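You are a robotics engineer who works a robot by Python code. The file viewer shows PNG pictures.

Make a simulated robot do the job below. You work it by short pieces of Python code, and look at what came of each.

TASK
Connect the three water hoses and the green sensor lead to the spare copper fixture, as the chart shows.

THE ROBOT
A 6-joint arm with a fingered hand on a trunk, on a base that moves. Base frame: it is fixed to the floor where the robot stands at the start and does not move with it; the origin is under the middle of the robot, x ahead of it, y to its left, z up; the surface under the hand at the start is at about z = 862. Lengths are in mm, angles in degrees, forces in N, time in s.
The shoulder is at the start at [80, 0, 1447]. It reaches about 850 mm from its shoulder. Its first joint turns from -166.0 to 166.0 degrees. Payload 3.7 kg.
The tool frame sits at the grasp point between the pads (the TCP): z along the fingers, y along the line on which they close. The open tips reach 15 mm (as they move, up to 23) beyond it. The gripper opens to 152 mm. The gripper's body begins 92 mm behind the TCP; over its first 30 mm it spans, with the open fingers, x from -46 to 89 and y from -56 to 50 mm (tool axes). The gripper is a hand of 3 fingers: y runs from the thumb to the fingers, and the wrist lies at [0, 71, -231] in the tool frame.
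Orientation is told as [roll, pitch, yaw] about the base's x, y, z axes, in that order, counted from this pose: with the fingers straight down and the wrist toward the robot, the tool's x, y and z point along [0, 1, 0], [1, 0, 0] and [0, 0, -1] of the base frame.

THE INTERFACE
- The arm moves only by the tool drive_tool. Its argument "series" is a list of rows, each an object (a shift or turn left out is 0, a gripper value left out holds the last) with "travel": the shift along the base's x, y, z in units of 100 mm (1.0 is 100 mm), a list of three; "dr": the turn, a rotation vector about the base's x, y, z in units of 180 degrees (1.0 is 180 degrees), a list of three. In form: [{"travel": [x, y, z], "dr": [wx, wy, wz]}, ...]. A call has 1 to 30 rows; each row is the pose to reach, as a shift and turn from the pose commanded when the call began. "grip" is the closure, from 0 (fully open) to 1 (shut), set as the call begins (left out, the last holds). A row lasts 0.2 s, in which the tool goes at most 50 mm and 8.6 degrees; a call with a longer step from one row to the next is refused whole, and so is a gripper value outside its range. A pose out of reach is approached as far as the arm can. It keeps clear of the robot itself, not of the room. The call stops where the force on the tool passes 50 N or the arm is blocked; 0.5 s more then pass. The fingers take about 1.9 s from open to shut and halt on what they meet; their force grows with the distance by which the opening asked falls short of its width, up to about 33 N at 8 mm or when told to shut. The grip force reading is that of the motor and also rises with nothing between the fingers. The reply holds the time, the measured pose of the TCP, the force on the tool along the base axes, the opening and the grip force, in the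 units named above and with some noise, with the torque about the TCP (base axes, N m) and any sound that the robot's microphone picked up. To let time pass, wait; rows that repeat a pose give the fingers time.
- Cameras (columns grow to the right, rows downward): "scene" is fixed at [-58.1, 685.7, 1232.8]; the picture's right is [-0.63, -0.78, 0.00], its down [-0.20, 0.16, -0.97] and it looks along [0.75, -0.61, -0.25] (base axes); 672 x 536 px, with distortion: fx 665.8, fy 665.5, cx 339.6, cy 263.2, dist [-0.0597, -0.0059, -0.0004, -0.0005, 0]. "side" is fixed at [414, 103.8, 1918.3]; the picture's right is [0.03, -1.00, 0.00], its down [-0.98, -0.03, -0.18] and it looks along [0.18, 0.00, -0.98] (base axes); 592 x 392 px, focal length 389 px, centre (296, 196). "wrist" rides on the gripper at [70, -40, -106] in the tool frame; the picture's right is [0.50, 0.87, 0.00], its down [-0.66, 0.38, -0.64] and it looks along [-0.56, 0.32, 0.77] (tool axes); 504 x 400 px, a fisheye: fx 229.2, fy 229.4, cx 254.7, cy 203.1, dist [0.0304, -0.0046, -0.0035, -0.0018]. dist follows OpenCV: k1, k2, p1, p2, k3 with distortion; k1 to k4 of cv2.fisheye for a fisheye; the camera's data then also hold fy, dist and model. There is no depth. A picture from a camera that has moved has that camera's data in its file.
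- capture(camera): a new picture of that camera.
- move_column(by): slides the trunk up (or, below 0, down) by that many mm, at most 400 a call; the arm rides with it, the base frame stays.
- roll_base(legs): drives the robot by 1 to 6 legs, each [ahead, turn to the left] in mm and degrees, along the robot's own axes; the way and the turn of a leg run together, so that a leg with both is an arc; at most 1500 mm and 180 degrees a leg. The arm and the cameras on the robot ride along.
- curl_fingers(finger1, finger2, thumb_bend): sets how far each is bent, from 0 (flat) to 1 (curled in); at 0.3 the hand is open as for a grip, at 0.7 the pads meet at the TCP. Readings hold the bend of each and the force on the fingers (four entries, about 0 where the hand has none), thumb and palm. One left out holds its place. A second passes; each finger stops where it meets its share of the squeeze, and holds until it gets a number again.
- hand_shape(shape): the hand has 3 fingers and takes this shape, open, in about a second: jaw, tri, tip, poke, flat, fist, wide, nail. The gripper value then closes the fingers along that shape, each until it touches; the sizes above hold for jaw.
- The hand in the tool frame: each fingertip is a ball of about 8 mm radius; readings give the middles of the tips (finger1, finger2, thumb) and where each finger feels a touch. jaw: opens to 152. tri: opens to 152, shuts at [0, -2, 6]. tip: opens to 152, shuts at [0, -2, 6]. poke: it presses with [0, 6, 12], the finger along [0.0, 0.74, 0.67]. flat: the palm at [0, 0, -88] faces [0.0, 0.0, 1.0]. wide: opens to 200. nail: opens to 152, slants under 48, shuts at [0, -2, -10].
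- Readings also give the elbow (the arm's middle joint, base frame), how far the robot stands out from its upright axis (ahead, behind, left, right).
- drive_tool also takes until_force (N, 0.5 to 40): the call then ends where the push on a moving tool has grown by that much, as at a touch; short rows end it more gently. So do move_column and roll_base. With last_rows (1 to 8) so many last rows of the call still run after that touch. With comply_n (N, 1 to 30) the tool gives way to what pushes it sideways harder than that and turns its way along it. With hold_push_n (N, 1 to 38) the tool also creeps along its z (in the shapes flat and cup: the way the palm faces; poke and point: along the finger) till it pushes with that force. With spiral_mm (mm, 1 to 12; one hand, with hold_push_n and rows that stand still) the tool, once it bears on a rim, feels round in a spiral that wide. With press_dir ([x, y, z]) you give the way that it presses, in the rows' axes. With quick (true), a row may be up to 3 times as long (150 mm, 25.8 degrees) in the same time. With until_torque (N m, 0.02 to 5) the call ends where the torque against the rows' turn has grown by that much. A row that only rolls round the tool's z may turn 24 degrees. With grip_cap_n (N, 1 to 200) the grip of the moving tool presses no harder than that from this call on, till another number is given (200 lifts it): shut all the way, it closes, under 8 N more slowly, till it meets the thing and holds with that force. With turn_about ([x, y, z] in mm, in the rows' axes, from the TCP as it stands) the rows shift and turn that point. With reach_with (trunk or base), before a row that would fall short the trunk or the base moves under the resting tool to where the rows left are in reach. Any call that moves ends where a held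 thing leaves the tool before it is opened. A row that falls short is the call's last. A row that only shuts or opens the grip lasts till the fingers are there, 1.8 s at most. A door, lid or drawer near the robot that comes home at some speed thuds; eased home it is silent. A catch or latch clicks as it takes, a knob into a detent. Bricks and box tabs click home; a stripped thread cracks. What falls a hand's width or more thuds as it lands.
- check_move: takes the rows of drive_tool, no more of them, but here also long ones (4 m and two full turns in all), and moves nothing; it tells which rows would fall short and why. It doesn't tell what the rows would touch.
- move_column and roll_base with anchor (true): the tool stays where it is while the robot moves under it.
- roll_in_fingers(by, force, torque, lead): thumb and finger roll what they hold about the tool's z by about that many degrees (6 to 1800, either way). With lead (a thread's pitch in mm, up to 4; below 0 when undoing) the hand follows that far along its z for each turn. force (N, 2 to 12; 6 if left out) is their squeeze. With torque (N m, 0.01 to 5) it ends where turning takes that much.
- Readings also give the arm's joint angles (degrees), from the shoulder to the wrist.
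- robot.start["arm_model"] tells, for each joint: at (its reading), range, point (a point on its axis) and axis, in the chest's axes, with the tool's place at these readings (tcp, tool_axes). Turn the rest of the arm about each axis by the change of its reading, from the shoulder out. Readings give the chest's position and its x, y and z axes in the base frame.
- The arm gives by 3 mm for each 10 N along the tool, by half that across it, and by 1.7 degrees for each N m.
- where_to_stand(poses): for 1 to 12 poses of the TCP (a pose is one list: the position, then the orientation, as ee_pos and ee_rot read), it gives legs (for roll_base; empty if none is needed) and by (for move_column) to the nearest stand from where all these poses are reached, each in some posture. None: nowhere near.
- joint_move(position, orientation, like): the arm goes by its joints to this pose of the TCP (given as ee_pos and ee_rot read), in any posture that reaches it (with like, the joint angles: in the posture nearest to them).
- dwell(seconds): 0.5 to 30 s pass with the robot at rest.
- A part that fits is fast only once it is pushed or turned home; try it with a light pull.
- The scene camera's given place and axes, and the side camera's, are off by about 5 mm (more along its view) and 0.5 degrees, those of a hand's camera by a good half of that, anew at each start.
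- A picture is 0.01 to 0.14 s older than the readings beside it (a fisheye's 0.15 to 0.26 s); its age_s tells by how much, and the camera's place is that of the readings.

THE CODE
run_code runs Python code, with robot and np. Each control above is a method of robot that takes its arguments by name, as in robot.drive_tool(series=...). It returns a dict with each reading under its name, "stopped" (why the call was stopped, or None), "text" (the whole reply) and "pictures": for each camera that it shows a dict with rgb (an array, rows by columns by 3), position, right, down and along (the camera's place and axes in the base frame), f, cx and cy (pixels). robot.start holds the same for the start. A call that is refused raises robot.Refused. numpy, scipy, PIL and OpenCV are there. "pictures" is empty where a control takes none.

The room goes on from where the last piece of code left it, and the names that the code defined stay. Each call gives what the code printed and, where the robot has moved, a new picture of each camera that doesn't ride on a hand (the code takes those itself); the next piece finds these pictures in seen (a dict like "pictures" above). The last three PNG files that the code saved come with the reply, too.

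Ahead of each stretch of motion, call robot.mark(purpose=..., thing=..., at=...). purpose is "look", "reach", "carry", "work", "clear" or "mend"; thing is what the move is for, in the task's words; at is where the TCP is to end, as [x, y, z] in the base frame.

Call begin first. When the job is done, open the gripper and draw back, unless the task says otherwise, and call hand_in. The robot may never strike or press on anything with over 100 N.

Request:
begin()

```text
The code runs in /workdir/runs/start0.
time: 0.0
ee_pos: [521.3, -125.4, 922.8]
ee_rot: [0.0, -0.1, 0.0]
contact_force: [-0.7, -0.1, -0.3]
moment: [0.0, -0.03, 0.0]
gripper_width: 151.7
grasp_force: 0.1
shape: jaw
bend: [0.3, 0.3, 0.3]
finger forces: [0.0, 0.0, 0.0, 0.0, 0.0, 0.0]
fingertips: [[72.8, 42.3, 5.9], [-73.3, 42.5, 6.6], [-0.3, -83.8, 6.1]]
joint angles: [13.9, 49.0, 0.0, 27.3, -9.8, -115.2, -14.9]
elbow: [352.3, -67.8, 1246.4]
trunk travel left (down, up): [-807.0, 33.0]
robot x, y, heading: [0.1, 3.4, -0.2]
stands out: [648.0, 268.0, 304.0, 304.0]
chest position: [-0.4, 0.2, 1446.5]
chest axes: [[1.0, 0.0, 0.0], [0.0, 1.0, 0.0], [0.0, 0.0, 1.0]]
at 0 s; pictures: scene, side
```

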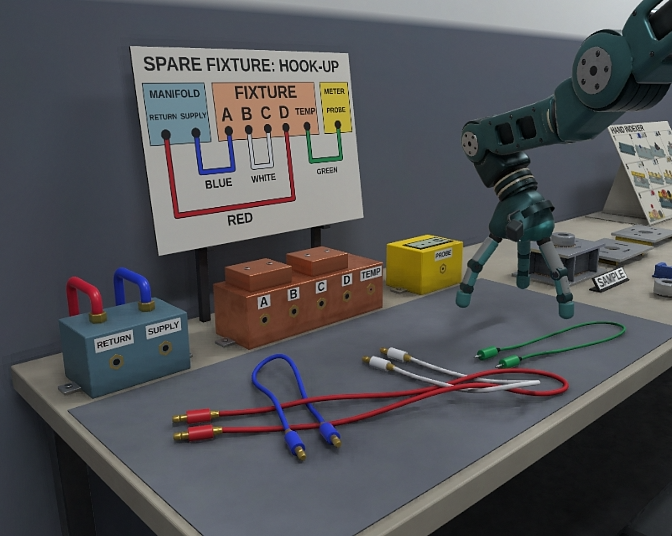

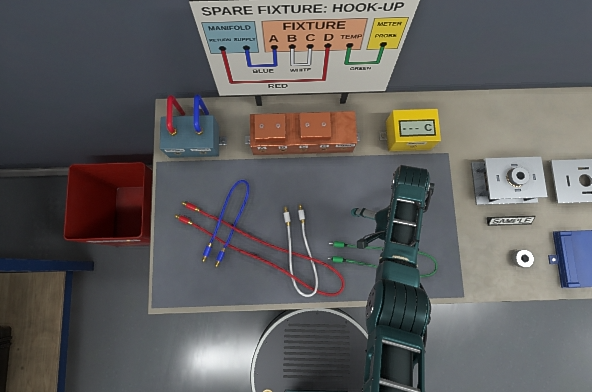

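```python
from PIL import Image
import cv2, json
print(robot.start.keys())
print(robot.start['arm_model'])
P=robot.start['pictures']
for k,v in P.items():
    print(k,{a:b for a,b in v.items() if a!='rgb'})
w=robot.capture(camera='wrist')
print(w['text'])
print({a:b for a,b in w['pictures']['wrist'].items() if a!='rgb'})
def save(a,name,s=2,box=None):
    im=Image.fromarray(a)
    if box: im=im.crop(box)
    im=im.resize((int(im.width*s),int(im.height*s)),Image.LANCZOS)
    im.save(name)
save(P['scene']['rgb'],'a.png',3,(40,200,660,500))
save(P['side']['rgb'],'b.png',5,(140,80,470,320))
save(w['pictures']['wrist']['rgb'],'c.png',2)
```

```text
dict_keys(['stopped', 'text', 'time', 'ee_pos', 'ee_rot', 'contact_force', 'moment', 'gripper_width', 'grasp_force', 'shape', 'bend', 'finger forces', 'fingertips', 'joint angles', 'elbow', 'trunk travel left (down, up)', 'robot x, y, heading', 'stands out', 'chest position', 'chest axes', 'pictures', 'arm_model'])
{'at': [13.86, 48.97, 0.0, 27.35, -9.79, -115.17, -14.91], 'range': [[-164.0, 164.0], [-66.0, 124.0], [0.0, 0.0], [2.0, 147.0], [-164.0, 164.0], [-115.0, 55.0], [-172.0, 172.0]], 'point': [[79.9, 0.1, 98.3], [79.9, 0.1, 0.1], [154.9, -18.4, -67.1], [352.3, -67.1, -197.5], [423.2, -84.6, -251.4], [591.1, -126.0, -293.5], [546.1, -126.0, -347.1]], 'axis': [[0.0, 0.0, -1.0], [-0.2395, -0.9709, 0.0], [0.0, 0.0, 0.0], [-0.2395, -0.9709, 0.0], [0.9434, -0.2327, -0.2364], [-0.197, -0.9664, 0.1653], [-0.6428, 0.0, -0.7661]], 'slides': [False, False, False, False, False, False, False], 'tcp': [520.4, -126.0, -524.0], 'tool_axes': [[-0.0001, 1.0, 0.0001], [1.0, 0.0001, 0.0], [0.0, 0.0001, -1.0]]}
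scene {'position': array([ -58.1,  685.7, 1232.8]), 'right': array([-0.629 , -0.7774,  0.    ]), 'down': array([-0.1973,  0.1596, -0.9673]), 'along': array([ 0.7519, -0.6085, -0.2538]), 'f': 665.8, 'cx': 339.6, 'cy': 263.2, 'fy': 665.5, 'dist': array([-0.0597, -0.0059, -0.0004, -0.0005,  0.    ]), 'model': 'radial', 'age_s': 0.014}
wrist {'position': array([ 480. ,  -57.9, 1030.2]), 'right': array([8.666e-01, 4.991e-01, 1.000e-04]), 'down': array([ 0.3821, -0.6636,  0.6432]), 'along': array([ 0.321 , -0.5573, -0.7658]), 'f': 229.2, 'cx': 254.7, 'cy': 203.1, 'fy': 229.4, 'dist': array([ 0.0304, -0.0046, -0.0035, -0.0018]), 'model': 'fisheye', 'age_s': 0.174}
side {'position': array([ 414. ,  103.8, 1918.3]), 'right': array([ 0.0265, -0.9997,  0.    ]), 'down': array([-0.9831, -0.026 , -0.1813]), 'along': array([ 0.1813,  0.0048, -0.9834]), 'f': 389.4, 'cx': 296.0, 'cy': 196.0, 'age_s': 0.029}
taken
{'position': array([ 480. ,  -57.9, 1030.2]), 'right': array([8.666e-01, 4.991e-01, 1.000e-04]), 'down': array([ 0.3821, -0.6636,  0.6432]), 'along': array([ 0.321 , -0.5573, -0.7658]), 'f': 229.2, 'cx': 254.7, 'cy': 203.1, 'fy': 229.4, 'dist': array([ 0.0304, -0.0046, -0.0035, -0.0018]), 'model': 'fisheye', 'age_s': 0.174}
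at 0 s; pictures: a.png, b.png, c.png
```

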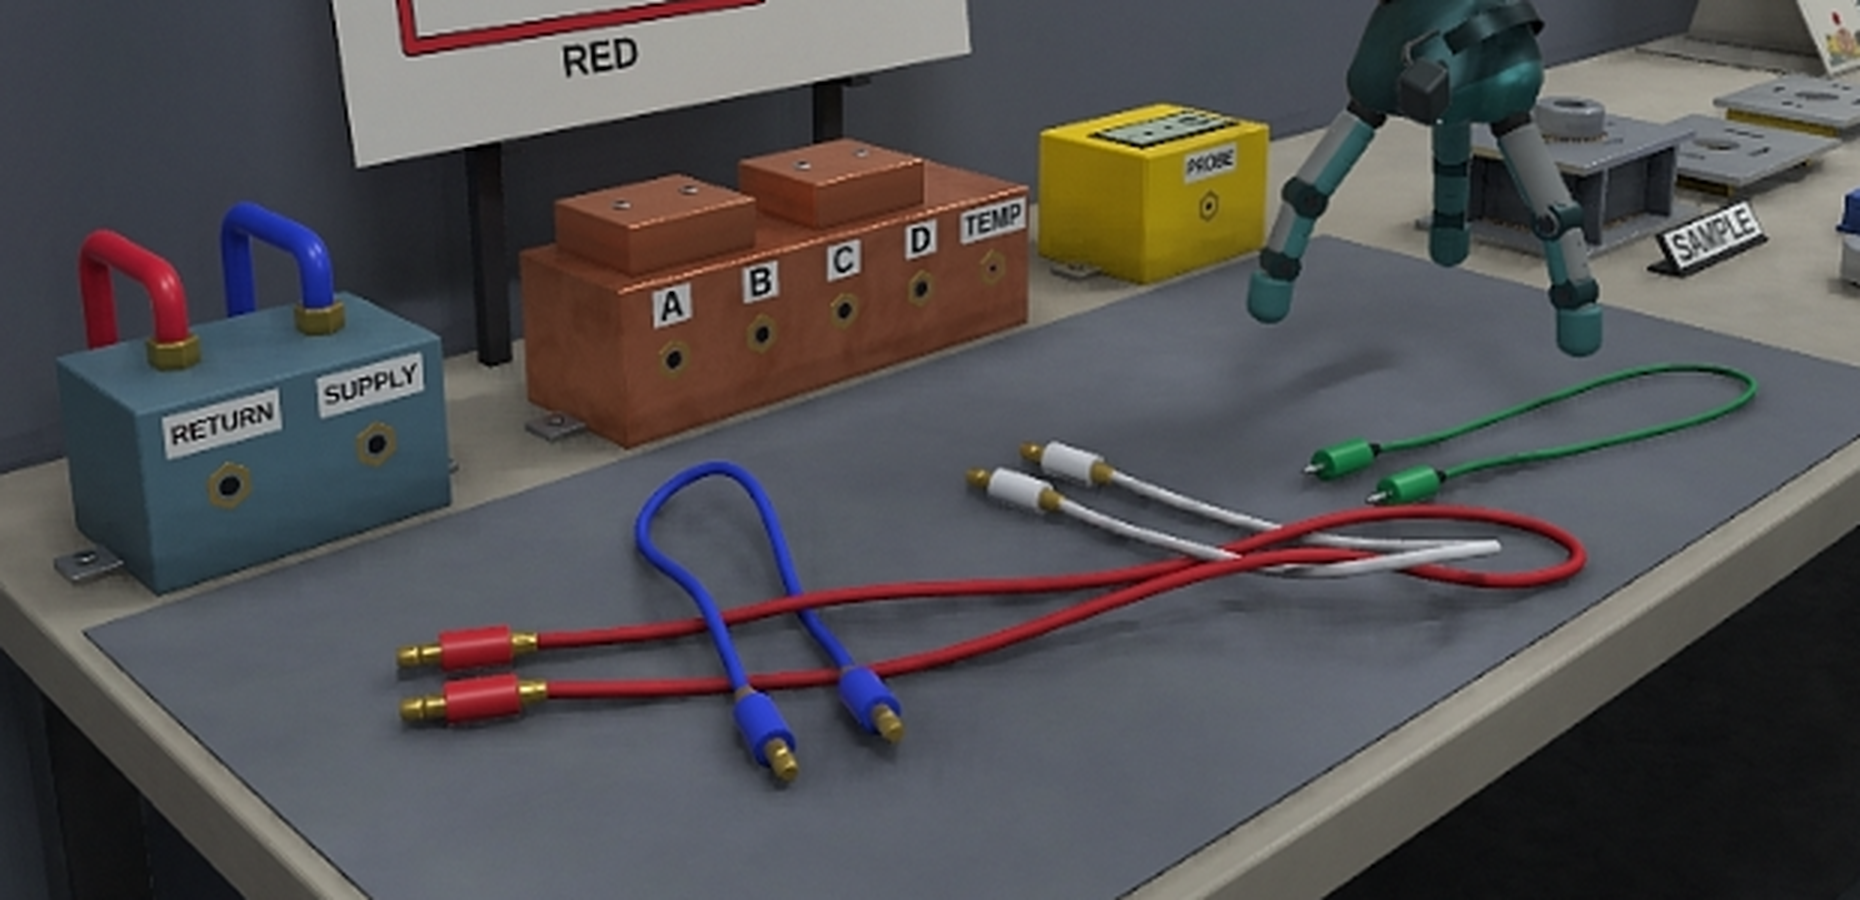

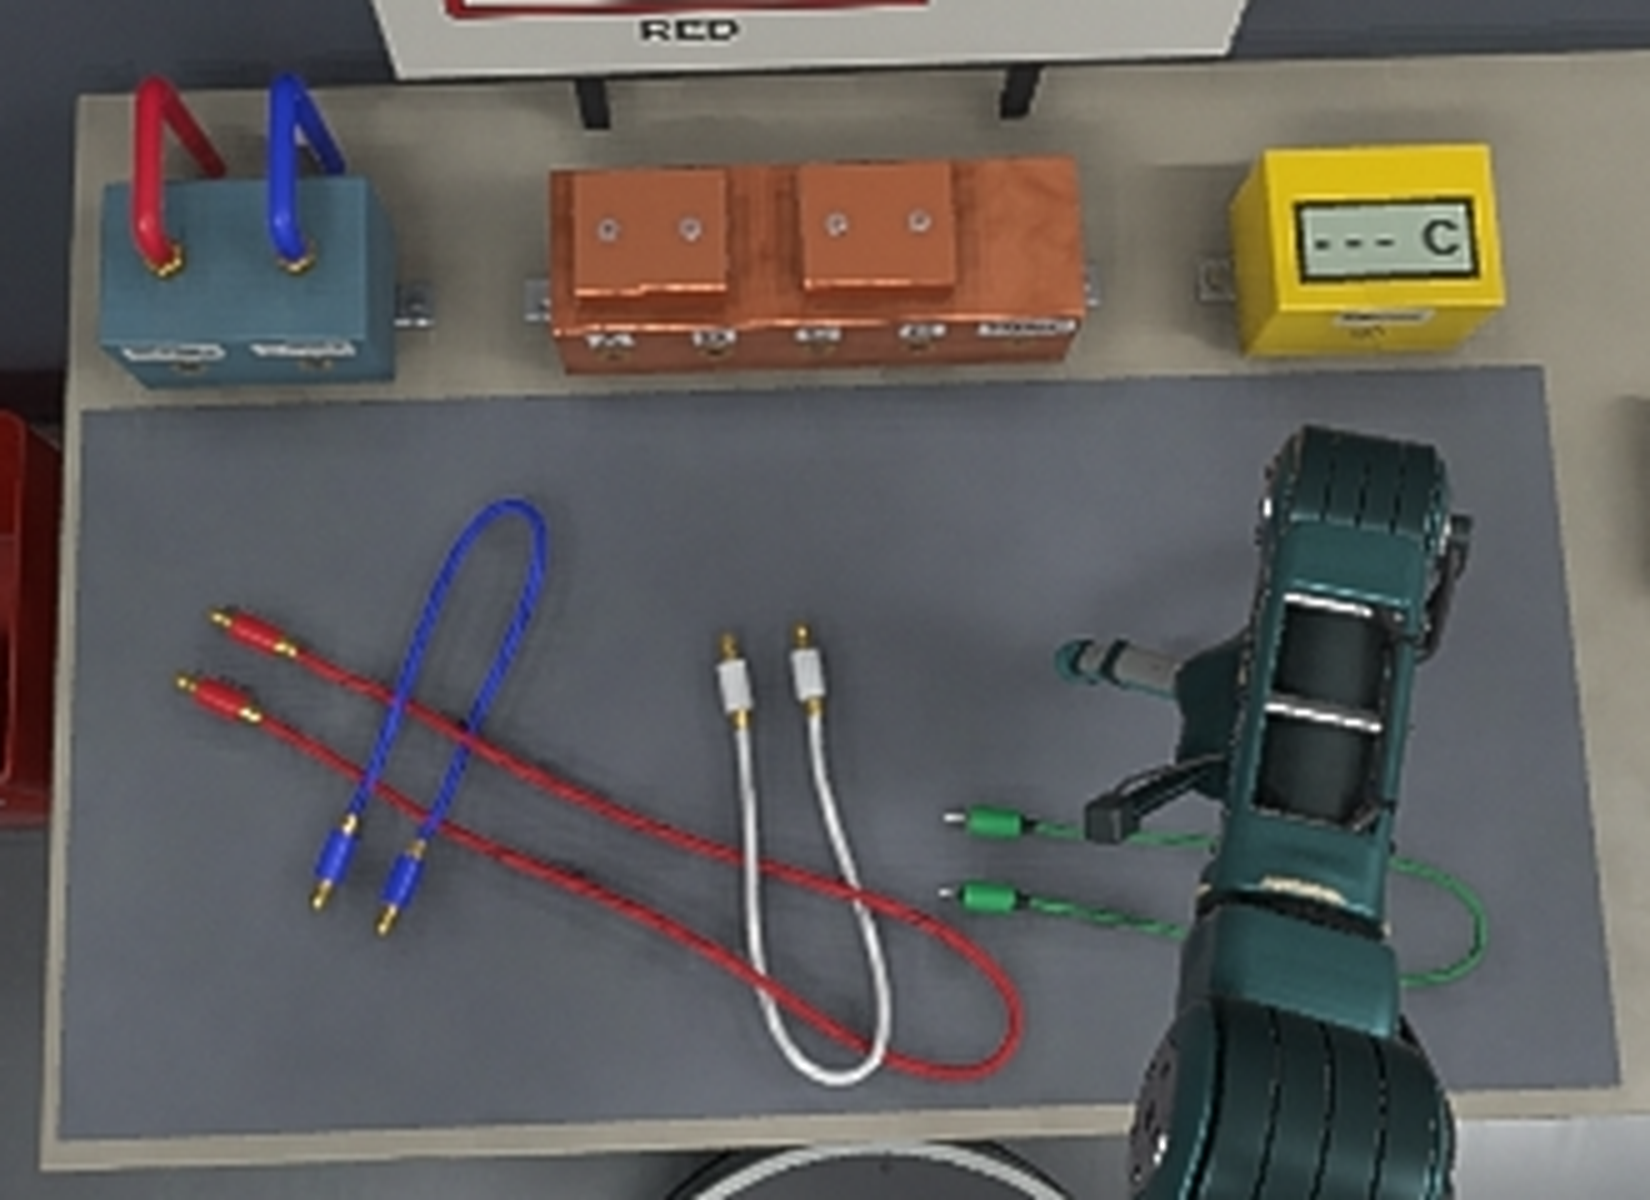

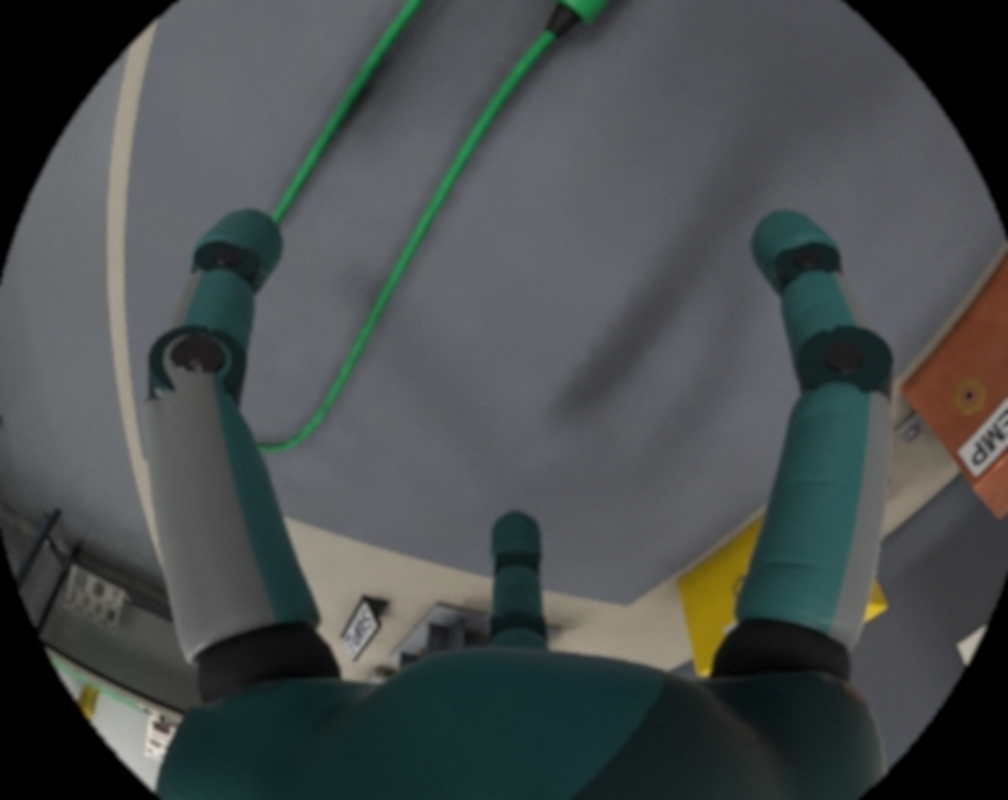

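```python
from scipy.spatial.transform import Rotation as Rot
from scipy.optimize import least_squares
from PIL import ImageDraw
def avg(cam,n=8):
    ims=[robot.capture(camera=cam)['pictures'][cam] for _ in range(n)]
    d=dict(ims[-1]); d['rgb']=np.mean([i['rgb'].astype(float) for i in ims],0).round().astype(np.uint8); return d
S0=avg('scene',12); T0=avg('side',12); W0=avg('wrist',6)
def zoom(a,box,s,name=None,grid=10,pts=None):
    x0,y0,x1,y1=box
    im=Image.fromarray(a).crop(box).resize(((x1-x0)*s,(y1-y0)*s),Image.BICUBIC)
    d=ImageDraw.Draw(im)
    if grid:
        for x in range((x0//grid+1)*grid,x1,grid):
            X=(x-x0+.5)*s; d.line([X,0,X,8],fill='yellow'); d.text((X+2,8),str(x),fill='yellow')
        for y in range((y0//grid+1)*grid,y1,grid):
            Y=(y-y0+.5)*s; d.line([0,Y,8,Y],fill='yellow'); d.text((10,Y-5),str(y),fill='yellow')
    if pts is not None:
        for p in pts:
            X=(p[0]-x0+.5)*s;Y=(p[1]-y0+.5)*s
            d.line([X-4,Y,X+4,Y],fill='magenta');d.line([X,Y-4,X,Y+4],fill='magenta')
    if name: im.save(name)
    return im
zoom(S0['rgb'],(120,40,380,260),5,'a.png')
zoom(S0['rgb'],(160,335,360,475),8,'b.png')
zoom(S0['rgb'],(350,310,640,410),6,'c.png')
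print(robot.capture(camera='scene')['text'])
```

```text
taken
at 0 s; pictures: a.png, b.png, c.png
```

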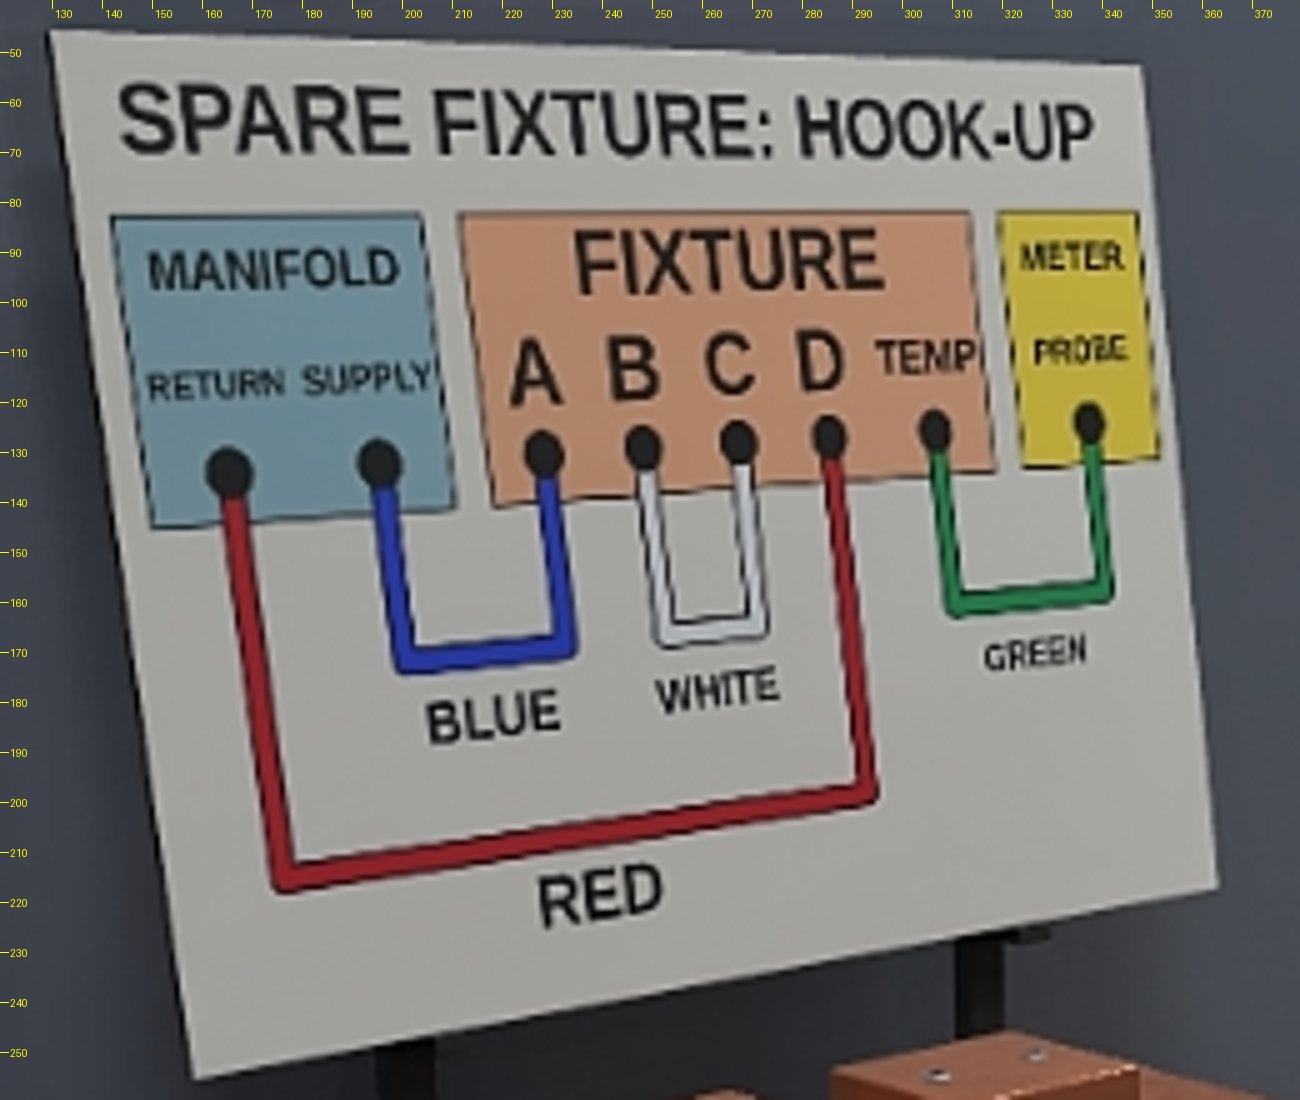

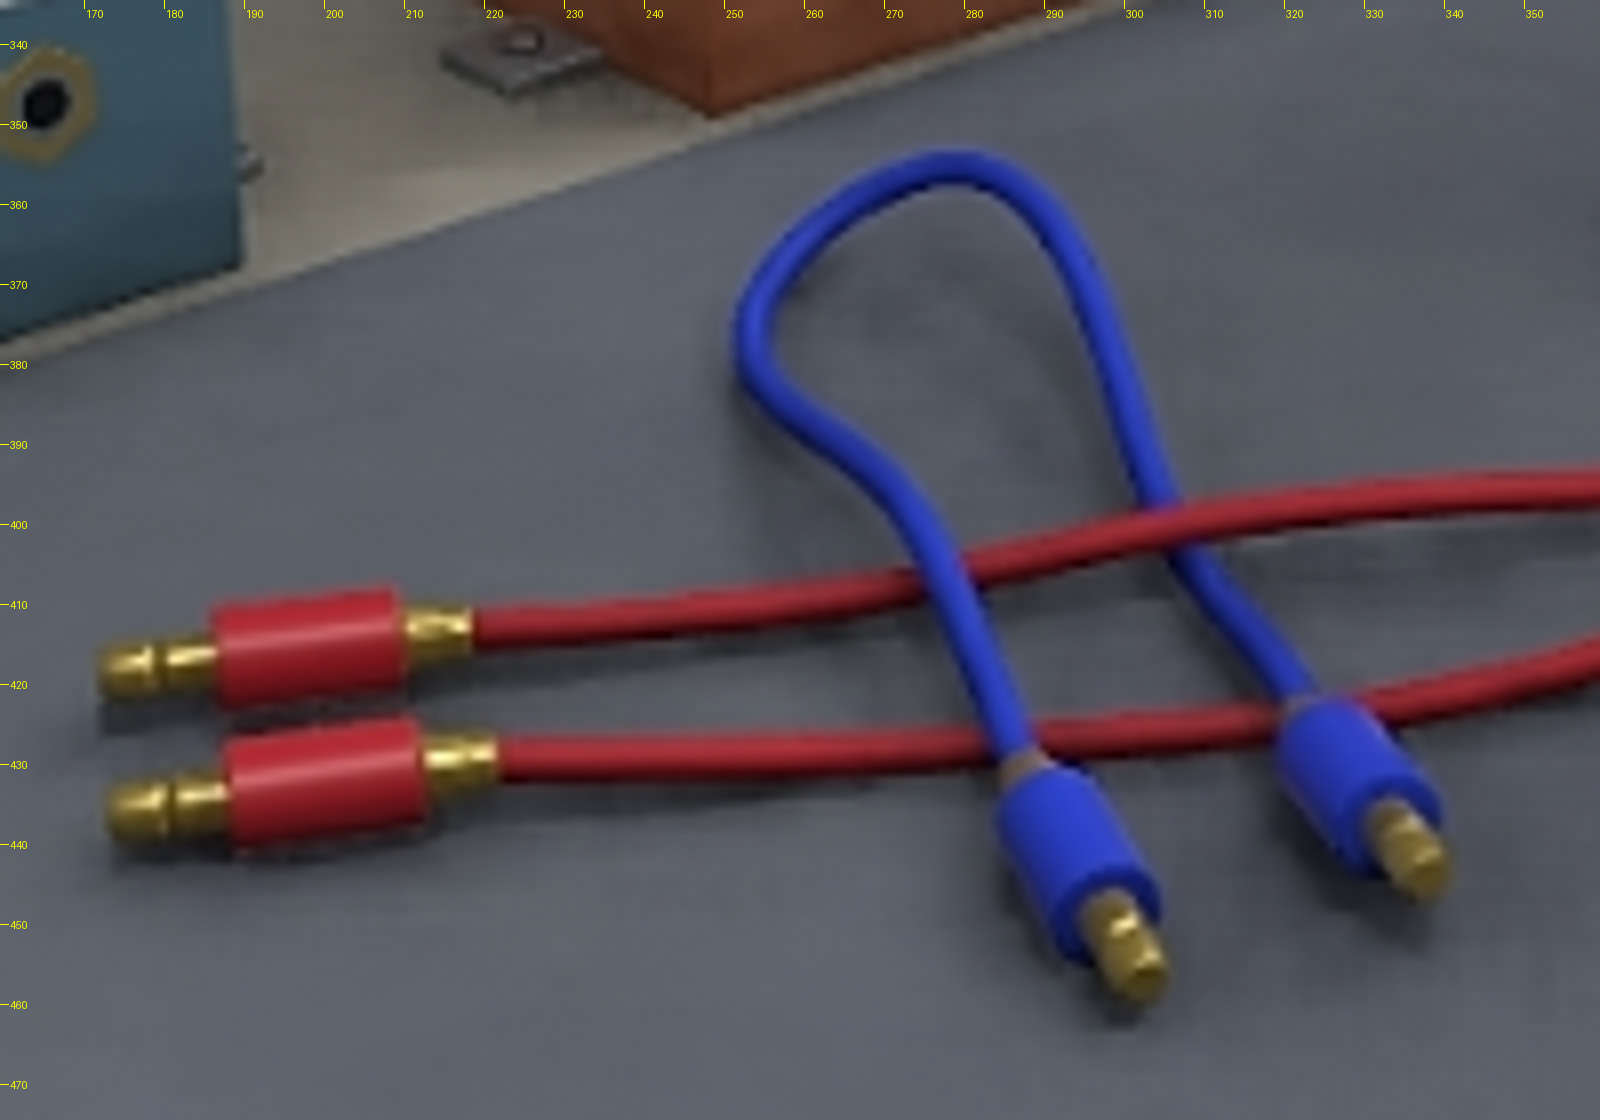

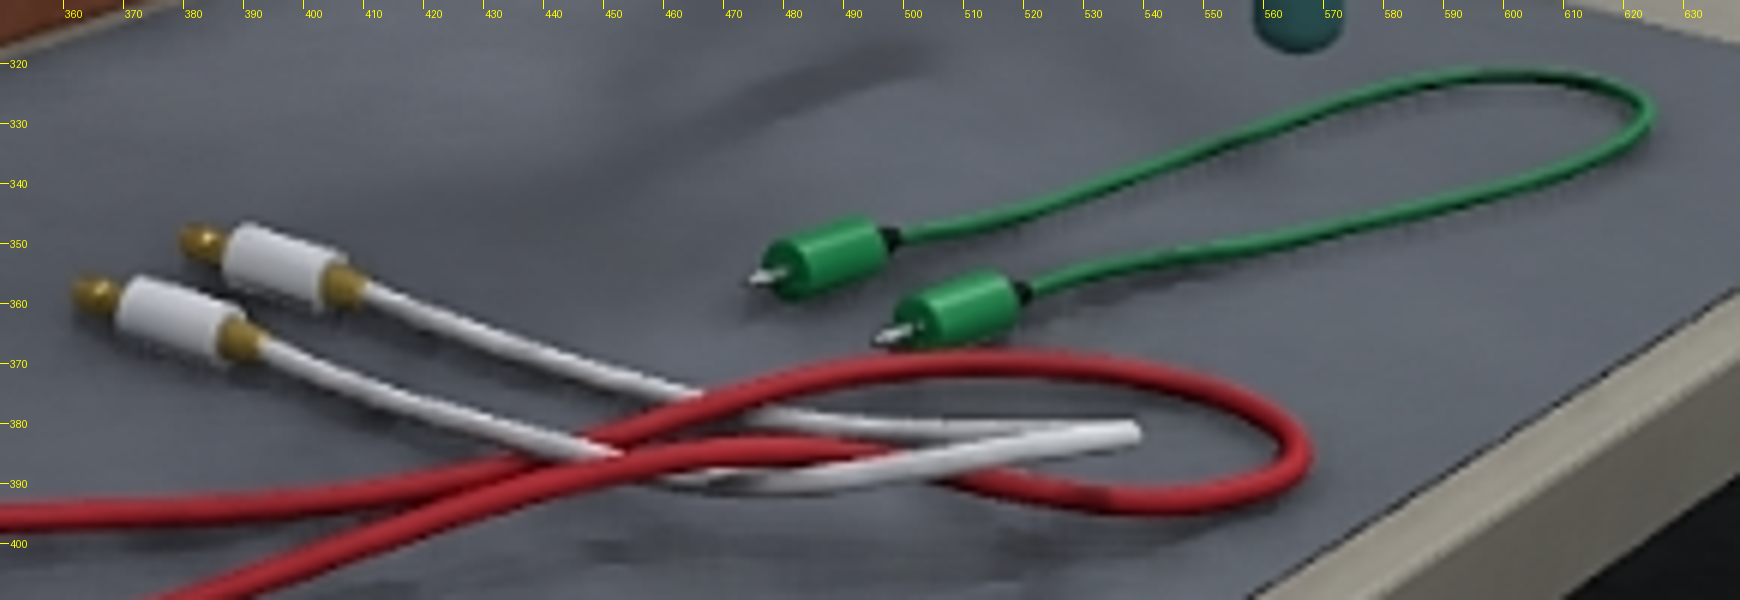

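```python
zoom(S0['rgb'],(50,260,260,405),8,'a.png')
zoom(S0['rgb'],(205,225,475,355),7,'b.png')
zoom(T0['rgb'],(165,170,365,305),9,'c.png')
```

```text
at 0 s; pictures: a.png, b.png, c.png
```

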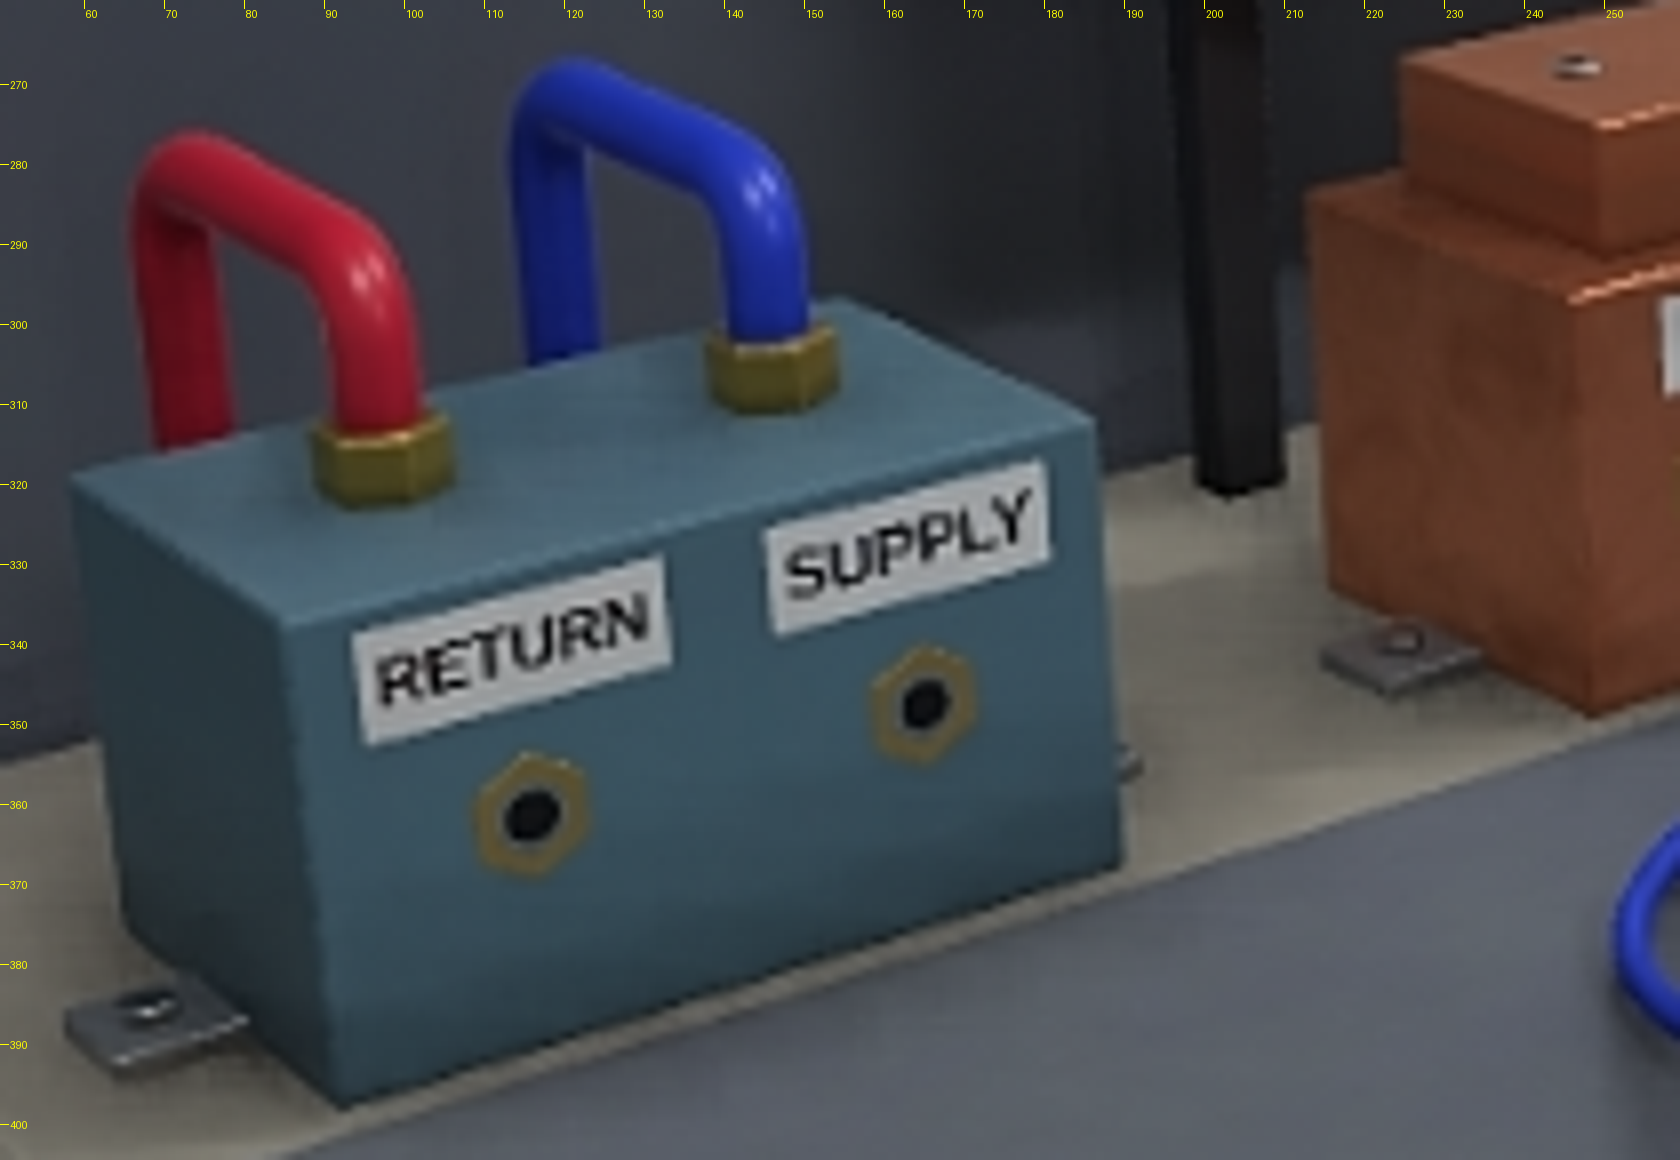

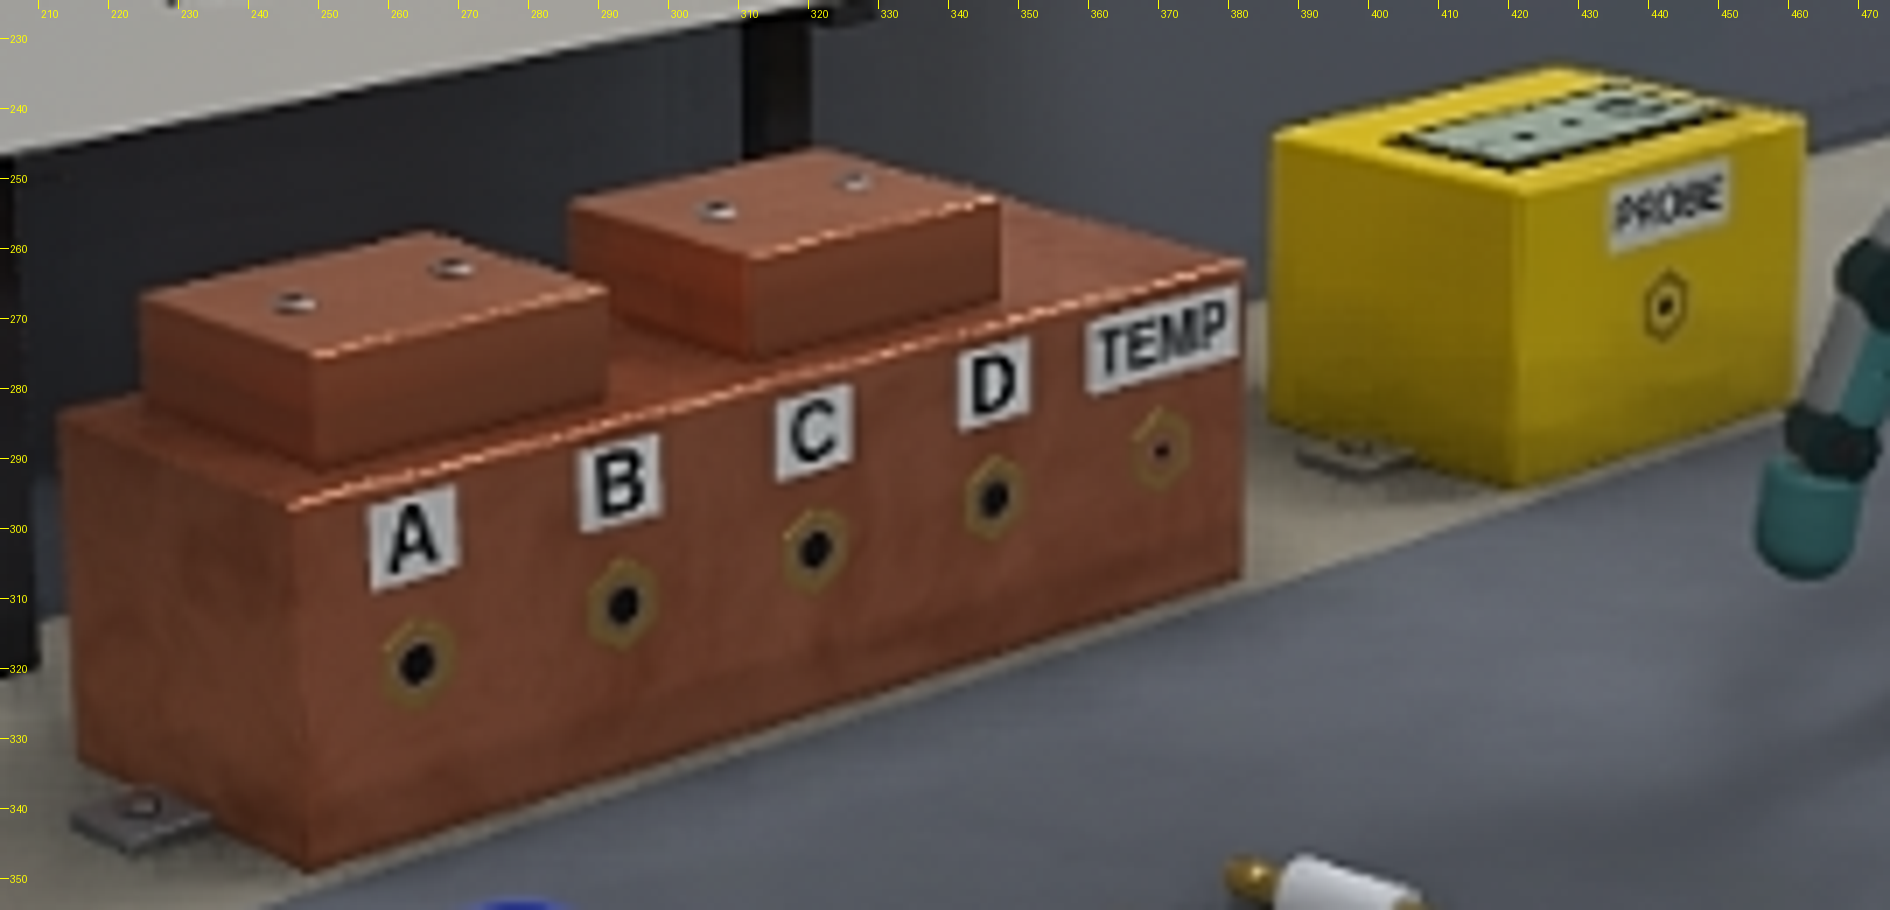

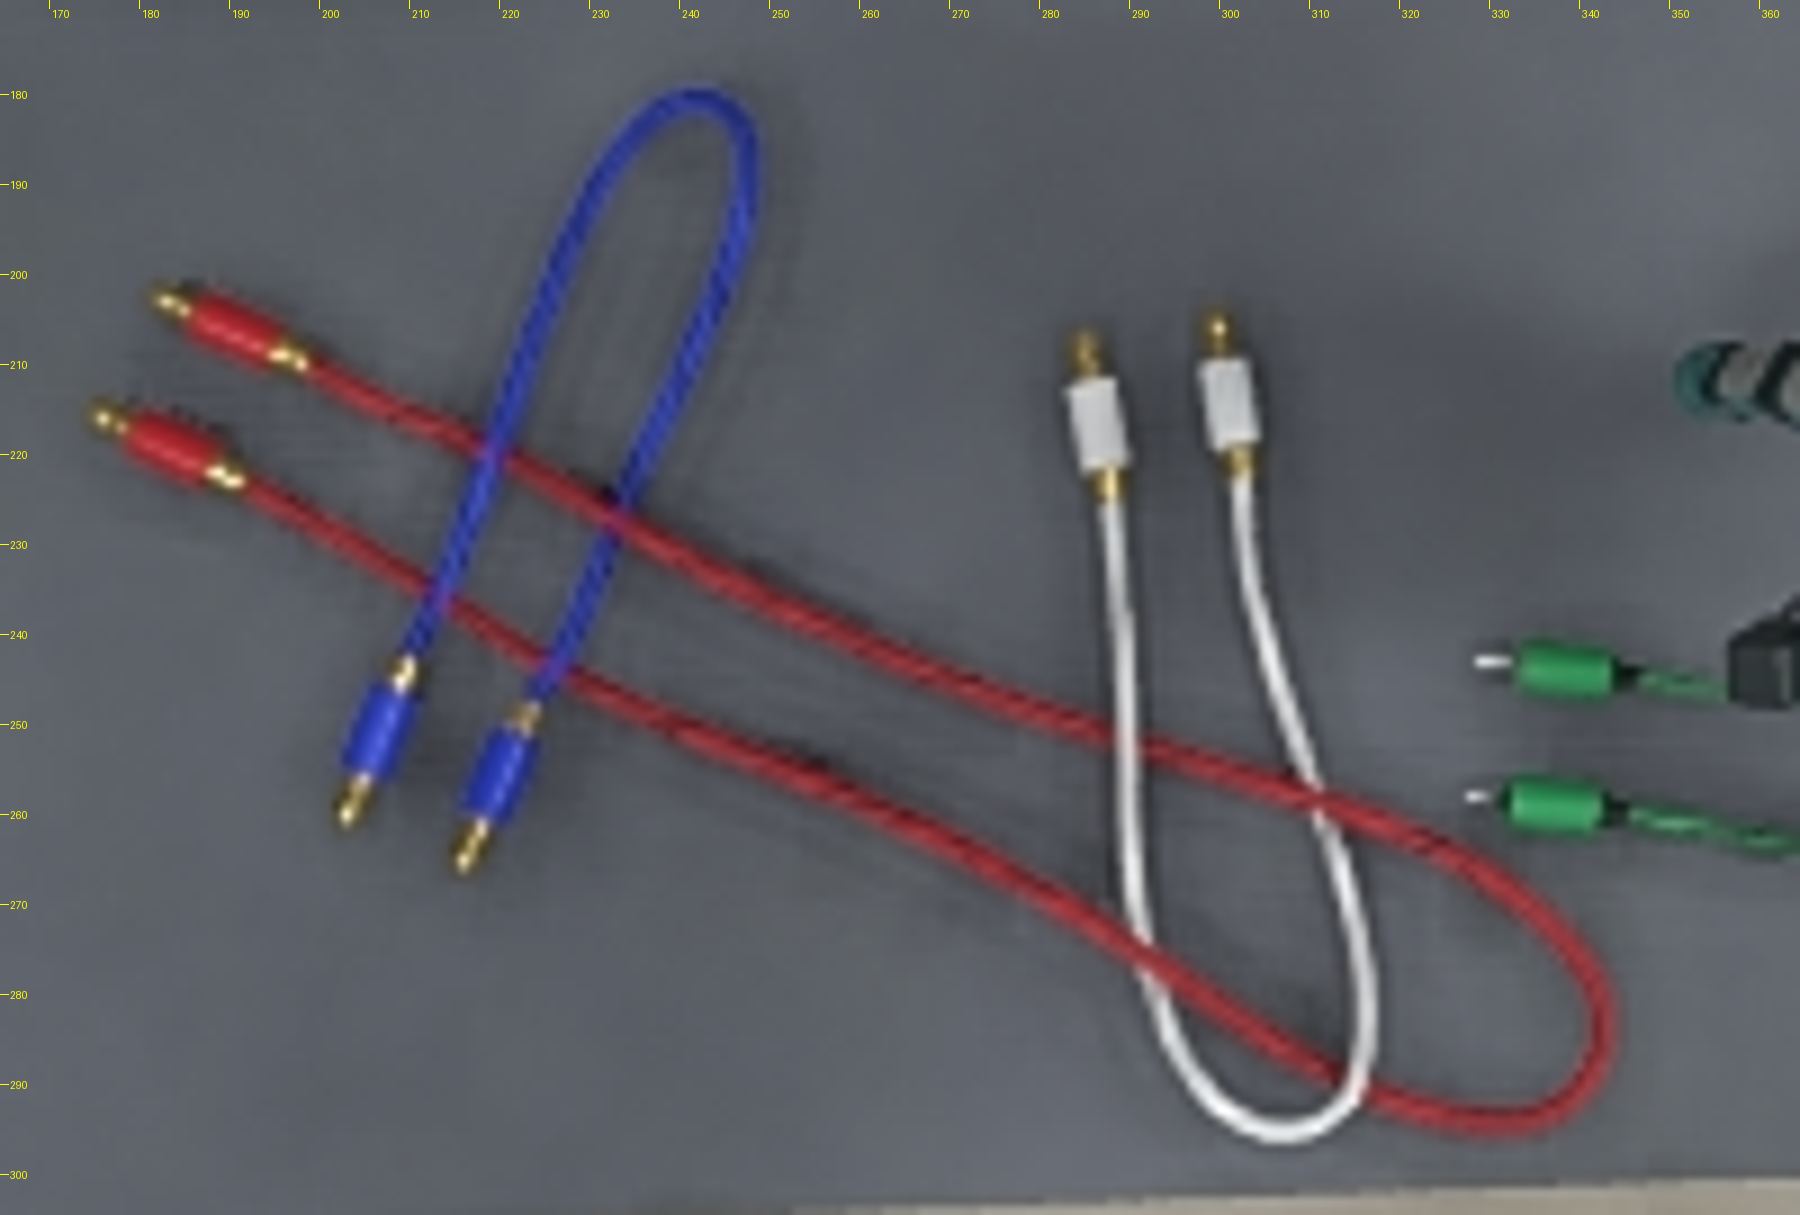

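```python
zoom(T0['rgb'],(150,90,460,170),6,'a.png')
zoom(S0['rgb'],(440,190,600,330),8,'b.png')
zoom(T0['rgb'],(320,150,480,310),7,'c.png')
```

```text
at 0 s; pictures: a.png, b.png, c.png
```

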